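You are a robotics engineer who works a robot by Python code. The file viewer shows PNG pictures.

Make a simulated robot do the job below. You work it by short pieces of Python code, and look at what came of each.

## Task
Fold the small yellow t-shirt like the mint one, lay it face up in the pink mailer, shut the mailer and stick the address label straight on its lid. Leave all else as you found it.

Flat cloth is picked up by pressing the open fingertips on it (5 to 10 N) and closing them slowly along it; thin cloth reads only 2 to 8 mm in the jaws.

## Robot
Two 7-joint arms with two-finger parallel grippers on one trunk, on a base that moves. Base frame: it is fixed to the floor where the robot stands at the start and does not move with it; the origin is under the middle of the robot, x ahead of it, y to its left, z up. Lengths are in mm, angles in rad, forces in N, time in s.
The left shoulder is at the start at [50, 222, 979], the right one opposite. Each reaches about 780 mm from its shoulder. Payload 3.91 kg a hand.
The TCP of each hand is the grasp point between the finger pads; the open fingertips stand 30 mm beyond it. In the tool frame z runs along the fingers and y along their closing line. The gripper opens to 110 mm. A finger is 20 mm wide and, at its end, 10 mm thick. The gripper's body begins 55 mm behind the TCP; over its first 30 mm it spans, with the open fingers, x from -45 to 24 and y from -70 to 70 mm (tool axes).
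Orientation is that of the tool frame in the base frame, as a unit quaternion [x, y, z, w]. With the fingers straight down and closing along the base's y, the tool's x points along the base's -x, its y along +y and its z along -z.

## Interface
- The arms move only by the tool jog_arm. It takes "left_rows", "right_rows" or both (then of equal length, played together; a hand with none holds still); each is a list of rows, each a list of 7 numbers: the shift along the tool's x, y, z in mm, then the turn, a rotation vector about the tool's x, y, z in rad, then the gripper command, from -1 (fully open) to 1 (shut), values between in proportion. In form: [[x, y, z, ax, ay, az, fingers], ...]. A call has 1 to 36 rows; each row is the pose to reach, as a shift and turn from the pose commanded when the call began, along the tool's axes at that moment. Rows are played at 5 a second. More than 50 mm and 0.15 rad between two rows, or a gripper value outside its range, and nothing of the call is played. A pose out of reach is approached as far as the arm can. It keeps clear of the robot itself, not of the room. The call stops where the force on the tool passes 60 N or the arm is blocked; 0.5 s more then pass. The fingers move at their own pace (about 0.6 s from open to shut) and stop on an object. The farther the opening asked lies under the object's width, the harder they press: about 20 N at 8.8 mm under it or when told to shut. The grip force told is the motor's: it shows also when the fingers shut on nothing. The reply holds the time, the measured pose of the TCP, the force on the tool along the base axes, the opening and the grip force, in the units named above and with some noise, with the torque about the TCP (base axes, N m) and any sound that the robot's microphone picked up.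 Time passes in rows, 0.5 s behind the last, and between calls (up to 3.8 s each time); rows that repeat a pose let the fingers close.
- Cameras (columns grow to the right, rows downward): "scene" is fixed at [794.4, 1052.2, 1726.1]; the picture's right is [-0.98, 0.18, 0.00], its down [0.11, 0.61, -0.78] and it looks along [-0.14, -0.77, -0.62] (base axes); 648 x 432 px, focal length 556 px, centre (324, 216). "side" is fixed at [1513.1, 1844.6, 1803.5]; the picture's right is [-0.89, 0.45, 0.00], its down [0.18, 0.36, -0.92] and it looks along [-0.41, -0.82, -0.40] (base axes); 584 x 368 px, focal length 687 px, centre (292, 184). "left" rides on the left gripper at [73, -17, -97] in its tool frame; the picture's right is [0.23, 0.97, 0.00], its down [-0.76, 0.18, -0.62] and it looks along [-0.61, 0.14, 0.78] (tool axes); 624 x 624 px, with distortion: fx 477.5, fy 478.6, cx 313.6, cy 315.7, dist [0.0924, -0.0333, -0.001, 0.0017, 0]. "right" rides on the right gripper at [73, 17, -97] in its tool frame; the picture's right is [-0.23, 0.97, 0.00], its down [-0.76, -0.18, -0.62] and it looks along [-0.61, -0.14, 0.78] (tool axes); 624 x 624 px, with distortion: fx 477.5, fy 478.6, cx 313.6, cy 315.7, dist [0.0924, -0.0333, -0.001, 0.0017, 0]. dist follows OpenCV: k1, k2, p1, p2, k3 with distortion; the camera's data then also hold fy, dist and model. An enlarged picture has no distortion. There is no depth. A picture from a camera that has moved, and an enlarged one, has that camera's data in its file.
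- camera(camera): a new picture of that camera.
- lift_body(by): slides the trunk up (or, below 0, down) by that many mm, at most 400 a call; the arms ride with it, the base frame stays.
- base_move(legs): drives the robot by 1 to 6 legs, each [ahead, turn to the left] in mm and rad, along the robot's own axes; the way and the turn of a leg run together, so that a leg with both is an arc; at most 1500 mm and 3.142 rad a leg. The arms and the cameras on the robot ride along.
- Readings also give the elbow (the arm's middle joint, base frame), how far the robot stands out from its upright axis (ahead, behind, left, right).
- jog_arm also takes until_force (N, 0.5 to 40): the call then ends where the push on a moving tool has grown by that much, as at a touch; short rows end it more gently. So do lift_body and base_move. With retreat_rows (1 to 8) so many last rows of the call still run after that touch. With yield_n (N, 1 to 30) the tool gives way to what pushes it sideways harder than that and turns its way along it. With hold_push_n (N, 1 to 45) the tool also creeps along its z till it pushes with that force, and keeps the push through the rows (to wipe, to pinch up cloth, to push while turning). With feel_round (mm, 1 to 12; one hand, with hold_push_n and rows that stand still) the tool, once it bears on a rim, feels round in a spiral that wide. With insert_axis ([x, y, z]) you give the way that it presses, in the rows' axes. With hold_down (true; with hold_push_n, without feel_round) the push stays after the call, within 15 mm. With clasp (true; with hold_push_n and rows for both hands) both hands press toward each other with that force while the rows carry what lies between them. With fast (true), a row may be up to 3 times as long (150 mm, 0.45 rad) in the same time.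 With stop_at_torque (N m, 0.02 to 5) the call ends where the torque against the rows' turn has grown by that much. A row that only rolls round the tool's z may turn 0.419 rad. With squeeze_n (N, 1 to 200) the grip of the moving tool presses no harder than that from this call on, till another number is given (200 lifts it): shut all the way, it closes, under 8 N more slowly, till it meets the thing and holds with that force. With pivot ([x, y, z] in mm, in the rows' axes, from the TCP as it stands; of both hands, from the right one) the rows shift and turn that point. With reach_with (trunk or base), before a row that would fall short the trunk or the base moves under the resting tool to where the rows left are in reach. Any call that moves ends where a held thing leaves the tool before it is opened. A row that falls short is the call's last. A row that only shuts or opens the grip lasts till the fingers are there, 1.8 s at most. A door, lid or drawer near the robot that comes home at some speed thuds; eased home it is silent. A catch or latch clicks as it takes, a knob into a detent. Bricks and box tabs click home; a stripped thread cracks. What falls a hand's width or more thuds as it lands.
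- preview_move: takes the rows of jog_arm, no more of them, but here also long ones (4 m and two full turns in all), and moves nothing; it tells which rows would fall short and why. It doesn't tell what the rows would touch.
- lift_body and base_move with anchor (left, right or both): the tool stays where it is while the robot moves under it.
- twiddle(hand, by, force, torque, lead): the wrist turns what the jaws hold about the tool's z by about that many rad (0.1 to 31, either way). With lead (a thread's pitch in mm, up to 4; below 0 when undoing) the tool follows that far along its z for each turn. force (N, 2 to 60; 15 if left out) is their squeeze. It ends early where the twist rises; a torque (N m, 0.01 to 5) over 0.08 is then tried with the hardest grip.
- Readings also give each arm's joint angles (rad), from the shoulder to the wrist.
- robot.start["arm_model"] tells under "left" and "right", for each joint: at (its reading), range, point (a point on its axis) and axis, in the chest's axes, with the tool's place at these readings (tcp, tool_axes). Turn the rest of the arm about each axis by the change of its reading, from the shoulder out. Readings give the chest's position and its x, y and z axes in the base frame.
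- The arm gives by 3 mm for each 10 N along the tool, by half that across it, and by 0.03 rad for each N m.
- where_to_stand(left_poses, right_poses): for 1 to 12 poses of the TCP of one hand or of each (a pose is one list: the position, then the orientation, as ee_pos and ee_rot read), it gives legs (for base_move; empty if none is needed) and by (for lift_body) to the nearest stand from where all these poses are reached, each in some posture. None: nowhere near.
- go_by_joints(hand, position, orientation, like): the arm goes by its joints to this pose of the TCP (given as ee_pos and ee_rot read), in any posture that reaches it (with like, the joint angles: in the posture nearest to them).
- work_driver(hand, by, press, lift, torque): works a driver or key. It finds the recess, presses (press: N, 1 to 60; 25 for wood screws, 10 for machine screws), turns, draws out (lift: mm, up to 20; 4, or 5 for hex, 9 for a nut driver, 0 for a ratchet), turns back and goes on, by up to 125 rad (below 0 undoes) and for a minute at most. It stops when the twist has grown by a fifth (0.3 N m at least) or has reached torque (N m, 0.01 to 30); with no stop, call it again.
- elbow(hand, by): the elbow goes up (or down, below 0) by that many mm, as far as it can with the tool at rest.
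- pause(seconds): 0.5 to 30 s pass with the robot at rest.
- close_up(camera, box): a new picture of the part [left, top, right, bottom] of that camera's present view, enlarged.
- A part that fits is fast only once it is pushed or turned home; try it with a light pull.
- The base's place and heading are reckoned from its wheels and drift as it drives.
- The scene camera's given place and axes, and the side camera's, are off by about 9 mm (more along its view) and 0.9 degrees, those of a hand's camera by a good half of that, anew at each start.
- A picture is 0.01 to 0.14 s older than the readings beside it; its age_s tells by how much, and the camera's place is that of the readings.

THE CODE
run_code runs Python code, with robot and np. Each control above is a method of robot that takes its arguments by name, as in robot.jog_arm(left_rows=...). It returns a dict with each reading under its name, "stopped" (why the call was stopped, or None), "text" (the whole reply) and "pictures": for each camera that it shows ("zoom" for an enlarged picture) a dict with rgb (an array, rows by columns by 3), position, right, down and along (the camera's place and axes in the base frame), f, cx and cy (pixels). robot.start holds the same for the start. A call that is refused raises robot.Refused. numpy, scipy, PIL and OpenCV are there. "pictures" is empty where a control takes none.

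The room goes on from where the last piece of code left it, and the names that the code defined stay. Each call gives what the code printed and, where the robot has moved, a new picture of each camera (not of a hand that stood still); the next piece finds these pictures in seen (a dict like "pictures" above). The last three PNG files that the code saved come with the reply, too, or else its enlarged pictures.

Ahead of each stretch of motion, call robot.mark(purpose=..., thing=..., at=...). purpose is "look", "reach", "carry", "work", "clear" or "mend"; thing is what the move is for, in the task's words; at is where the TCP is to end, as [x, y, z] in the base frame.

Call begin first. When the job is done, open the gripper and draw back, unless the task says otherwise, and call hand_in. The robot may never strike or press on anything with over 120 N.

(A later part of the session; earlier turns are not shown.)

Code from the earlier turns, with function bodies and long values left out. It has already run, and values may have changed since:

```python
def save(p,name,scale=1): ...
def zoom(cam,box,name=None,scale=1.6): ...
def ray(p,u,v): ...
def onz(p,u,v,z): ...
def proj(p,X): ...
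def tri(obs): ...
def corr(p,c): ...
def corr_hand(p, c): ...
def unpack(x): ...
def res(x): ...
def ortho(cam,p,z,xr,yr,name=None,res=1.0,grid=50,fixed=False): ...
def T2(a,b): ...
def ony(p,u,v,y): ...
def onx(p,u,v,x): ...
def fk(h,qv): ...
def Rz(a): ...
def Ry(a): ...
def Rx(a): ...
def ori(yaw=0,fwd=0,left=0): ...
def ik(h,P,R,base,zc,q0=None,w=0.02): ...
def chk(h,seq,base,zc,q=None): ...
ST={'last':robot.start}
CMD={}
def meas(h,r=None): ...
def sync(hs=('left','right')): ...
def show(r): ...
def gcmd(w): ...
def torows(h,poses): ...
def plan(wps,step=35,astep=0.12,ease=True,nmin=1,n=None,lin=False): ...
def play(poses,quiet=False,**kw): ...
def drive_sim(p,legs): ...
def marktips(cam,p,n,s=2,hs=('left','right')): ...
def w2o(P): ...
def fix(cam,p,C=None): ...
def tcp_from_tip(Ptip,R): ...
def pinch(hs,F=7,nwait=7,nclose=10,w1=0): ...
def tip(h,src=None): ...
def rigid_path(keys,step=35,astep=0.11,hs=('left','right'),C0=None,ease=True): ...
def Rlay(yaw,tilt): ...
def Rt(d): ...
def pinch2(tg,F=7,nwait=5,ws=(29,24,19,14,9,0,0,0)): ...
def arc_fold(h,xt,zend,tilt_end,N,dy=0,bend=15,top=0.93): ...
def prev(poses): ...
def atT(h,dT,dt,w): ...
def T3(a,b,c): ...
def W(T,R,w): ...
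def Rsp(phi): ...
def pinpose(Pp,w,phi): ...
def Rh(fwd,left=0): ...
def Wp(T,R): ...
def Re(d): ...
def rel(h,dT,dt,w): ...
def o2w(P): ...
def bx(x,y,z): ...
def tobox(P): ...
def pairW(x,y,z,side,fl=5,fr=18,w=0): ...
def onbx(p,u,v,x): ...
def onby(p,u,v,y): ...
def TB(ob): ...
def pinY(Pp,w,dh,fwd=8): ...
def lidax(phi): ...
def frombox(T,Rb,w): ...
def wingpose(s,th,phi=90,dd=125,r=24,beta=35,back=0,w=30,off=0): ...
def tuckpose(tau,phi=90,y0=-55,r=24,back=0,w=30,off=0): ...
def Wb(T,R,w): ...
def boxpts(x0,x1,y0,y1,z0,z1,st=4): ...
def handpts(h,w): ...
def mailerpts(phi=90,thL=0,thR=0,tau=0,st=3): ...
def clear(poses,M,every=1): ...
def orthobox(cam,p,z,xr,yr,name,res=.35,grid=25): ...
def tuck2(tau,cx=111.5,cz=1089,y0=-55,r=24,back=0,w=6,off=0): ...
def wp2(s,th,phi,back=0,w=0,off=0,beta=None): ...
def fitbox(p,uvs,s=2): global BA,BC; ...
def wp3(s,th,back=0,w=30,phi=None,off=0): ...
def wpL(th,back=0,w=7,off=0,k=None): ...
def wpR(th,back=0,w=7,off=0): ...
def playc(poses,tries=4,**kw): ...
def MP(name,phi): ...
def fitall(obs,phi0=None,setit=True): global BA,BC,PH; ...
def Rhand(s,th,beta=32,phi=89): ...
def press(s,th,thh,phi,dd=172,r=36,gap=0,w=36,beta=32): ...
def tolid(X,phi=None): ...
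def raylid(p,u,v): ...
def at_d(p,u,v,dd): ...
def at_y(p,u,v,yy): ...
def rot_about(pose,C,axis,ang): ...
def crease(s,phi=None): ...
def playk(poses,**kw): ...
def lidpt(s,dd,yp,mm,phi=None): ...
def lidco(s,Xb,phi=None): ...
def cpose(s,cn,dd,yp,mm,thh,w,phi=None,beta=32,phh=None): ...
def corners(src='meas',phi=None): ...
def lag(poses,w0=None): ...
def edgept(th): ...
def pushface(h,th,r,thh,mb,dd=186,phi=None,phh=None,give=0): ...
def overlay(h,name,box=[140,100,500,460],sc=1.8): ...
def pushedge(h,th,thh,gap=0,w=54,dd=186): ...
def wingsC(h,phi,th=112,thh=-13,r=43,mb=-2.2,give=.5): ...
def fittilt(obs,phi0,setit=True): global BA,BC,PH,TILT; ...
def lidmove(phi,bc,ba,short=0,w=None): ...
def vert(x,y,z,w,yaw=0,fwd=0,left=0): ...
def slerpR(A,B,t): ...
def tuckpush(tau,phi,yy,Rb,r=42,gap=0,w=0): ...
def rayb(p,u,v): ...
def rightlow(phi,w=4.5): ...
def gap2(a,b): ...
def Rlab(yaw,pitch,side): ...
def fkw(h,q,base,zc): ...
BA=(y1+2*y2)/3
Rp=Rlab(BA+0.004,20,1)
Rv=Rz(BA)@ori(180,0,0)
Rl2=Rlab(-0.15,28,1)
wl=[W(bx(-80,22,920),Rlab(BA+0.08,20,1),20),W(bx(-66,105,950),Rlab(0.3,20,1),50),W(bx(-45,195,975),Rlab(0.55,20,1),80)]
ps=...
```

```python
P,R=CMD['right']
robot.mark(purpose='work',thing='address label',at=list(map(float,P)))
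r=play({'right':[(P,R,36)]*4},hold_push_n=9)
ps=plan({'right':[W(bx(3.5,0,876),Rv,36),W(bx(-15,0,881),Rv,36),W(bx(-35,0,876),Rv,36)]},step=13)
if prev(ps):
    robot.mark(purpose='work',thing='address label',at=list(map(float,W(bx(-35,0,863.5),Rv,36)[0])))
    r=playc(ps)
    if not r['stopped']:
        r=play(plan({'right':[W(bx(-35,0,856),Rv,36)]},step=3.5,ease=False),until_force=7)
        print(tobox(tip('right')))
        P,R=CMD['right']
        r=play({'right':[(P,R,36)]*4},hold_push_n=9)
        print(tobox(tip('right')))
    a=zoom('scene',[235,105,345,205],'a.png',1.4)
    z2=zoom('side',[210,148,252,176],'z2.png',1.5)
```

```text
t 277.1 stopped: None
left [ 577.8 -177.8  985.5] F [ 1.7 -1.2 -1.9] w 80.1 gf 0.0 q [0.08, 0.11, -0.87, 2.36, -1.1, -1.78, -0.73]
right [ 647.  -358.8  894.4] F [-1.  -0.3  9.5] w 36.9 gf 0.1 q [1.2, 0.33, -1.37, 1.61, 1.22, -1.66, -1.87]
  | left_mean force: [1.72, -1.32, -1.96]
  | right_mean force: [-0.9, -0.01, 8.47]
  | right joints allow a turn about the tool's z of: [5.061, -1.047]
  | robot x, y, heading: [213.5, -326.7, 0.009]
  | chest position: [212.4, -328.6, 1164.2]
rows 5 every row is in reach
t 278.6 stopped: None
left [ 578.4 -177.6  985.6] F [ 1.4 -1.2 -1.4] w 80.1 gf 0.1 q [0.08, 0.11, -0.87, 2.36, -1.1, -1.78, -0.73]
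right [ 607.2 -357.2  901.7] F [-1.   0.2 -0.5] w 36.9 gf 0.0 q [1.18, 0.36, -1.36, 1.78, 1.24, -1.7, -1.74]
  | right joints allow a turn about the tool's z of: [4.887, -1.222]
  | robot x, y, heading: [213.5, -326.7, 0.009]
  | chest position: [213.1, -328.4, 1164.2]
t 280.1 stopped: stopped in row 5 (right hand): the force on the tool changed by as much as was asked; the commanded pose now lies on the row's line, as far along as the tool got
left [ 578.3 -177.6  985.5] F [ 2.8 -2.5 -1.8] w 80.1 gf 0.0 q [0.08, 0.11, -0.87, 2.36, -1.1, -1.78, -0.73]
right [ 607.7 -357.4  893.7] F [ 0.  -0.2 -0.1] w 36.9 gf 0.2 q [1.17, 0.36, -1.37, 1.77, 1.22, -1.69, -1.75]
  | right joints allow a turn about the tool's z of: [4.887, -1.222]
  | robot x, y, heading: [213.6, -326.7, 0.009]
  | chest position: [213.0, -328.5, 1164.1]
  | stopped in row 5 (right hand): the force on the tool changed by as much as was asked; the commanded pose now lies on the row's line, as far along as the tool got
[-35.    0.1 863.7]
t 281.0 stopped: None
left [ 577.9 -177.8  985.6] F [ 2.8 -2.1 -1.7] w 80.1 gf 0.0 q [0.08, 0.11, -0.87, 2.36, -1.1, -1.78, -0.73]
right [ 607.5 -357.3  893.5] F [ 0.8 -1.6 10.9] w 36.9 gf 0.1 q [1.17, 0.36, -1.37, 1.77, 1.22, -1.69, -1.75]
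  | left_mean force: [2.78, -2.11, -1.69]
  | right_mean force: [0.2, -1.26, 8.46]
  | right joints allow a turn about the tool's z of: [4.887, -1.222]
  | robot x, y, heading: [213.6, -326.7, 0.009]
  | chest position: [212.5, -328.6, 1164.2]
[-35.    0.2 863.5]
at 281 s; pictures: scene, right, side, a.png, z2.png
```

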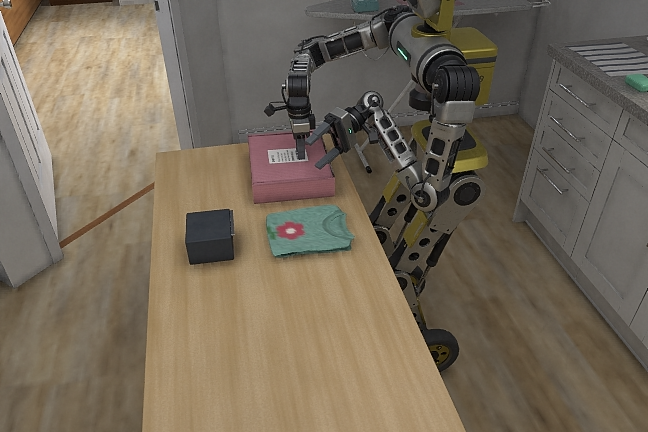

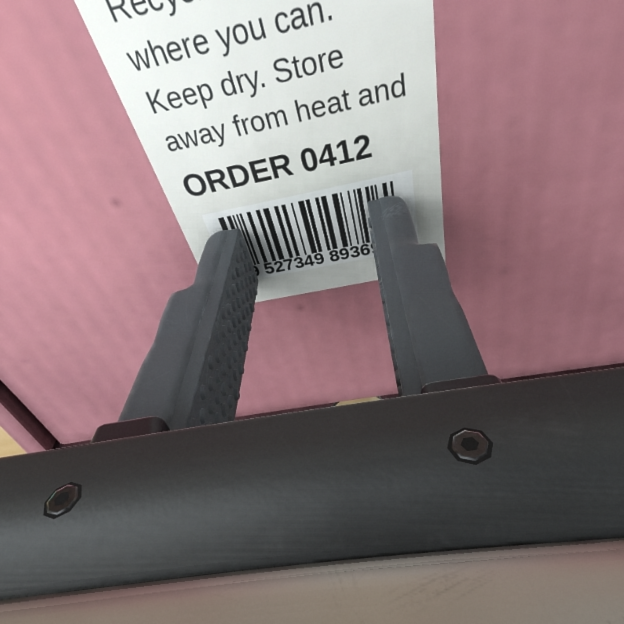

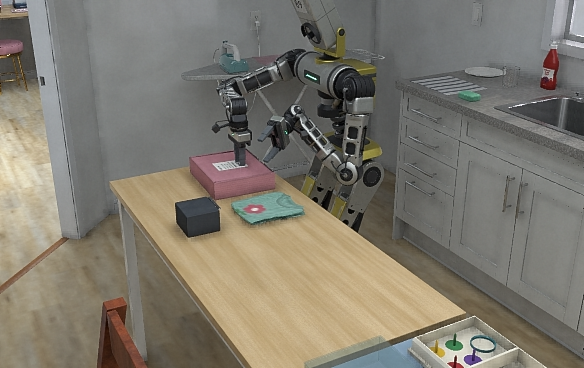

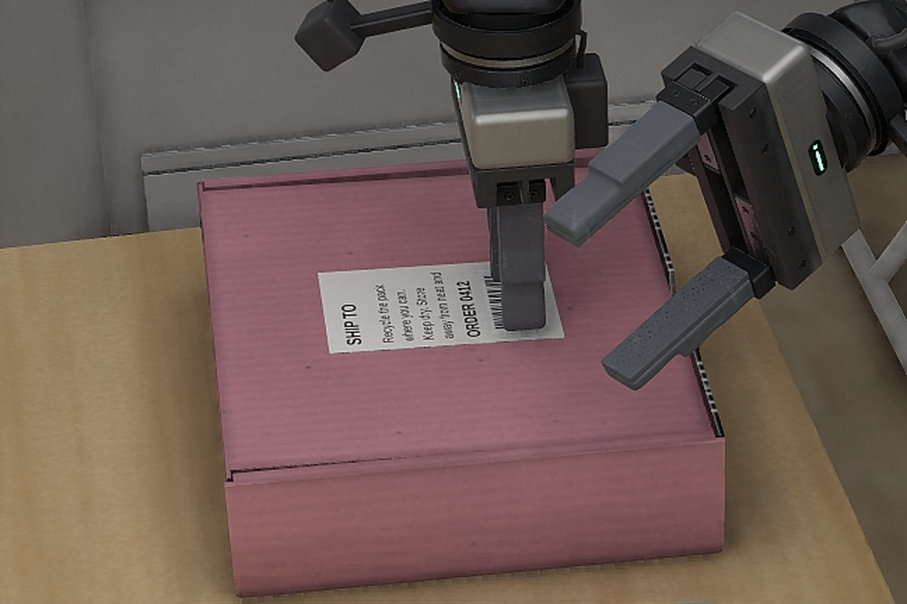

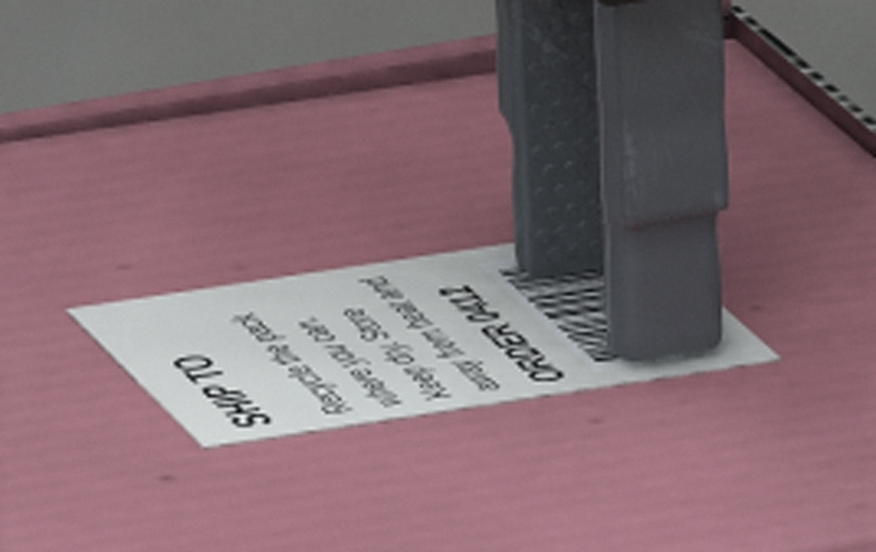

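```python
Rl=Rlab(0.55,20,1)
ps=plan({'right':[W(bx(-35,0,888),Rv,40),W(bx(-33,-25,960),Rv,75),W(bx(-28,-70,1030),Rv,100)],
         'left':[W(bx(-36,200,985),Rl,83),W(bx(-8,222,1015),Rl,92),W(bx(22,250,1050),Rl,100)]},step=28)
print([gap2(a_,b_) for a_,b_ in zip(ps['left'],ps['right'])])
if prev(ps):
    robot.mark(purpose='clear',thing='pink mailer',at=list(map(float,ps['right'][-1][0])))
    r=playc(ps)
    a=zoom('scene',[235,105,345,205],'a.png',1.4)
    b=zoom('side',[180,130,285,200],'b.png',1.4)
```

```text
[57.9, 58.3, 66.5, 79.1, 94.0, 109.8, 124.4, 132.2]
rows 8 every row is in reach
t 283.1 stopped: None
left [ 646.8 -124.8 1060.9] F [ 0.6 -3.8  0.8] w 99.6 gf 0.0 q [0.33, 0.02, -0.51, 2.35, -0.84, -1.75, -1.04]
right [ 612.8 -427.7 1055.5] F [ 0.2  1.8 -1.7] w 99.9 gf 0.0 q [1.63, 0.59, -1.37, 1.88, 1.7, -1.78, -1.79]
  | left joints allow a turn about the tool's z of: [2.269, -0.349]
  | right joints allow a turn about the tool's z of: [4.887, -1.222]
  | robot x, y, heading: [213.5, -326.7, 0.009]
  | chest position: [213.1, -328.4, 1164.7]
at 283 s; pictures: scene, right, left, side, a.png, b.png
```

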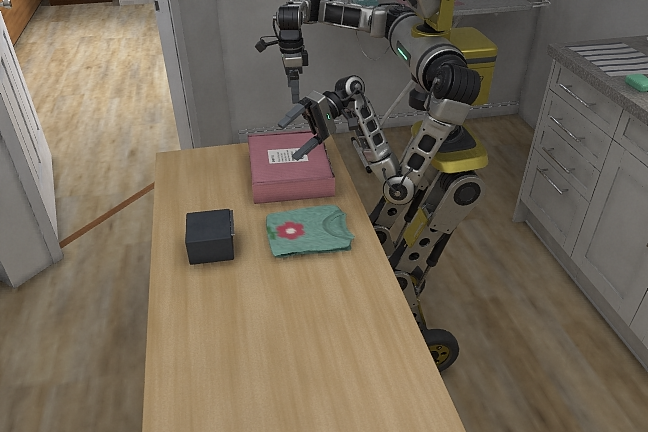

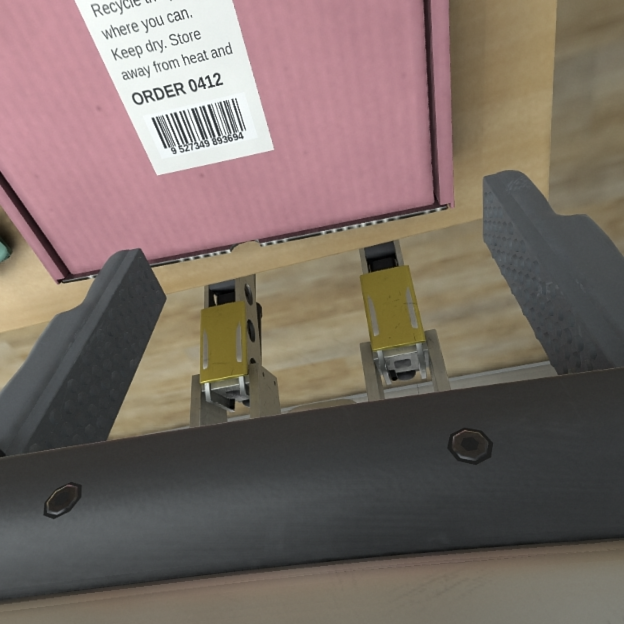

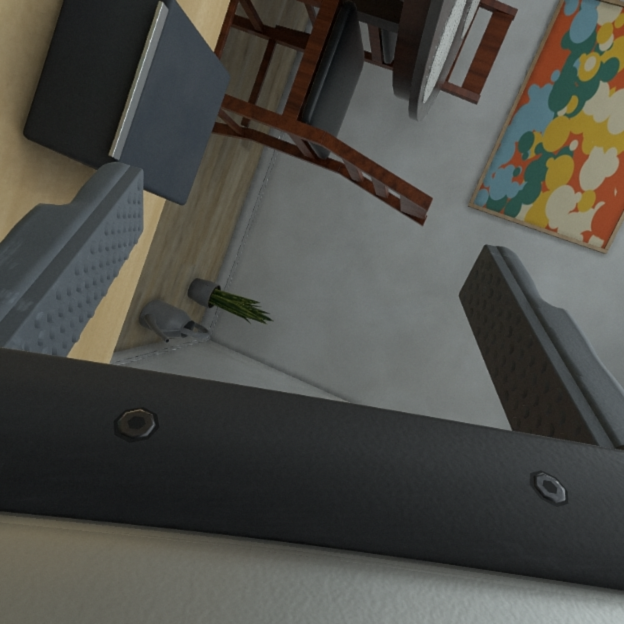

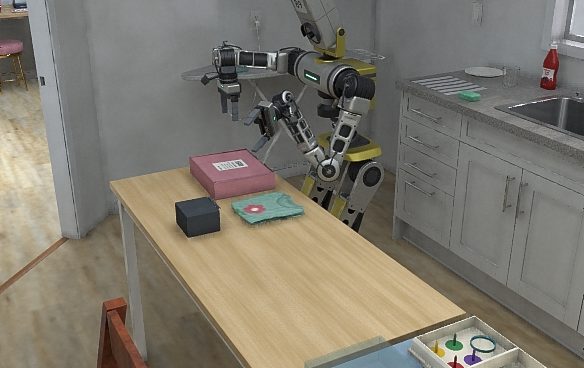

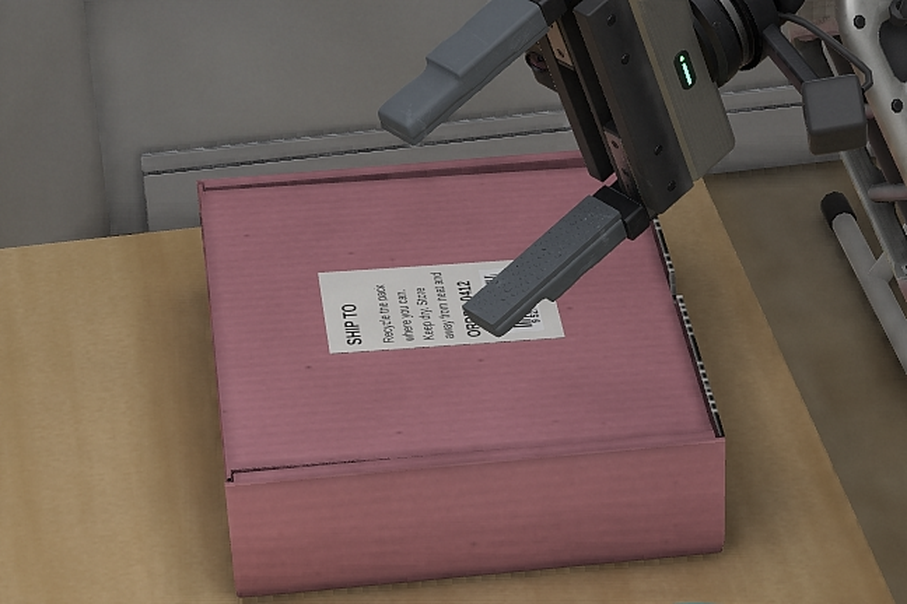

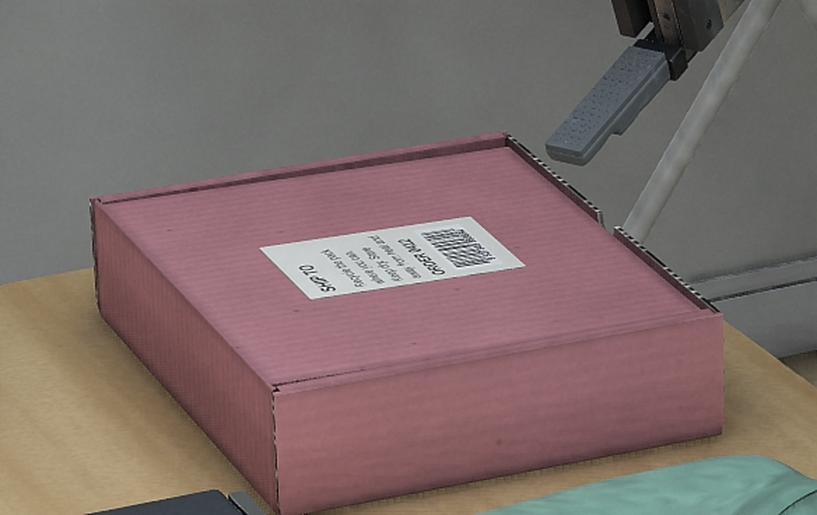

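```python
fr=fix('right',seen['right'])
nl,nr=[tobox(onz(fr,u,v,863.3)) for u,v in [(156,175),(274,150)]]
bl,br=[tobox(onz(fr,u,v,865)) for u,v in [(58,283),(454,206)]]
ang=lambda p,q: np.degrees(np.arctan2(p[0]-q[0],p[1]-q[1]))
print('label near edge',nl,nr,ang(nl,nr),'box front',bl,br,ang(bl,br))
fb=fix('side',b)
for k,(u,v,z) in {'farR':(259,247,865.2),'farL':(309,299,865.2),'nearR':(471,216,863.3),'nearL':(526,266,863.3)}.items(): print(k,tobox(onz(fb,u/1.4,v/1.4,z)))
from PIL import Image
s0=robot.start['pictures']['scene']['rgb']; s9=robot.camera(camera='scene')['pictures']['scene']['rgb']
t0=robot.start['pictures']['side']['rgb']; t9=robot.camera(camera='side')['pictures']['side']['rgb']
Image.fromarray(np.hstack([s0,s9]).astype('uint8')).save('cmp.png')
Image.fromarray(np.hstack([t0,t9]).astype('uint8')).save('cmp2.png')
z=zoom('side',[205,150,257,180],'z.png',1.6)
```

```text
label near edge [-51.6  36.2 863.3] [-52.5 -39.7 863.3] 0.7365231072261172 box front [-111.1  138.5  865. ] [-113.5 -143.4  865. ] 0.49113967519451945
farR [ 59.9 -38.9 865.2]
farL [ 60.6  37.2 865.2]
nearR [-53.5 -37.1 863.3]
nearL [-53.2  38.8 863.3]
at 283 s; pictures: cmp.png, cmp2.png, z.png
```

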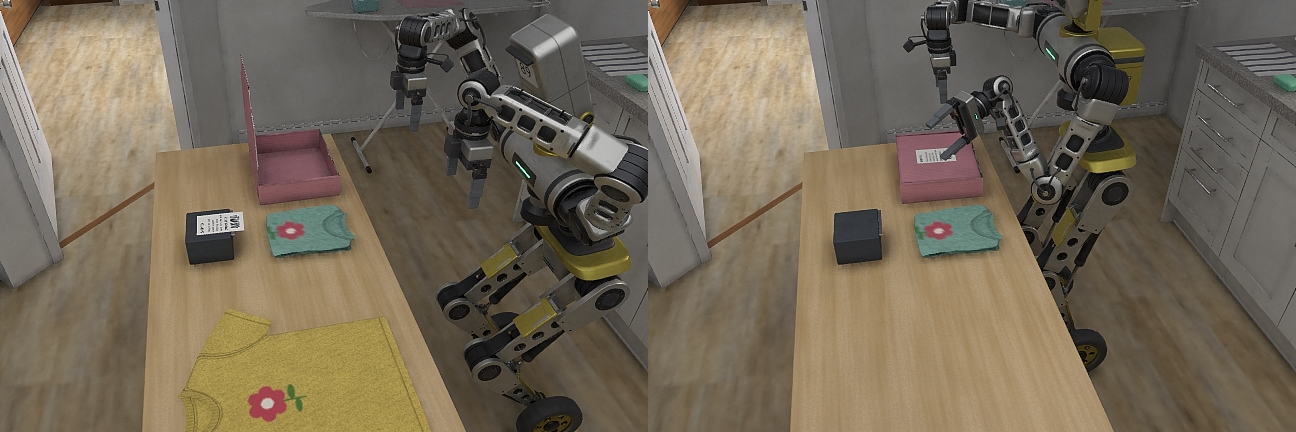

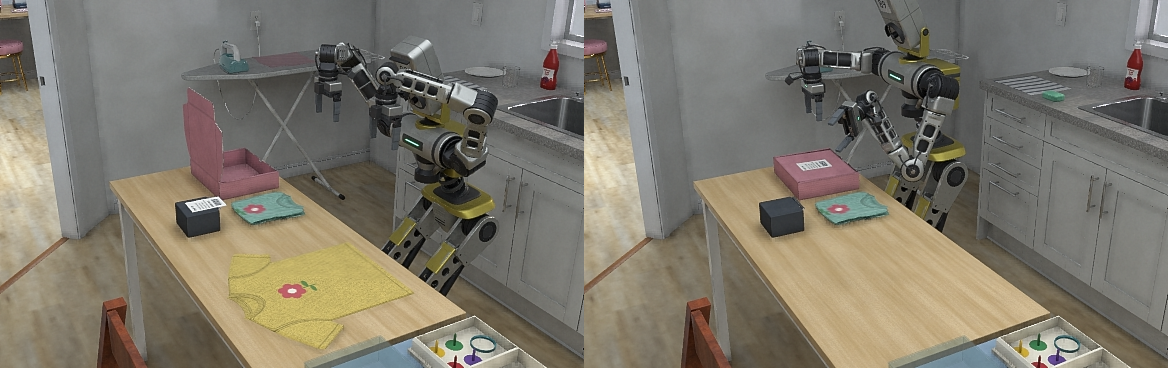

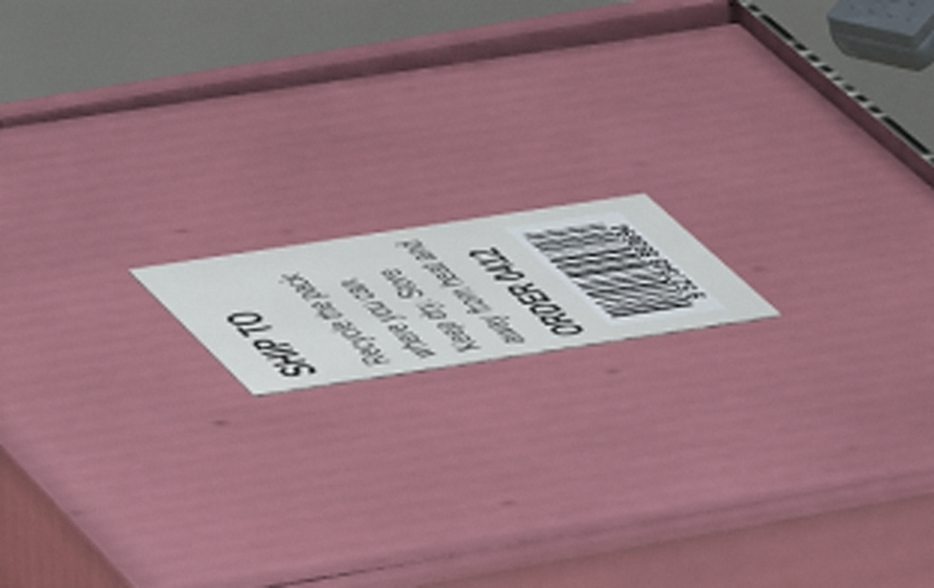

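Request:
hand_in()

```text
Handed in.
```

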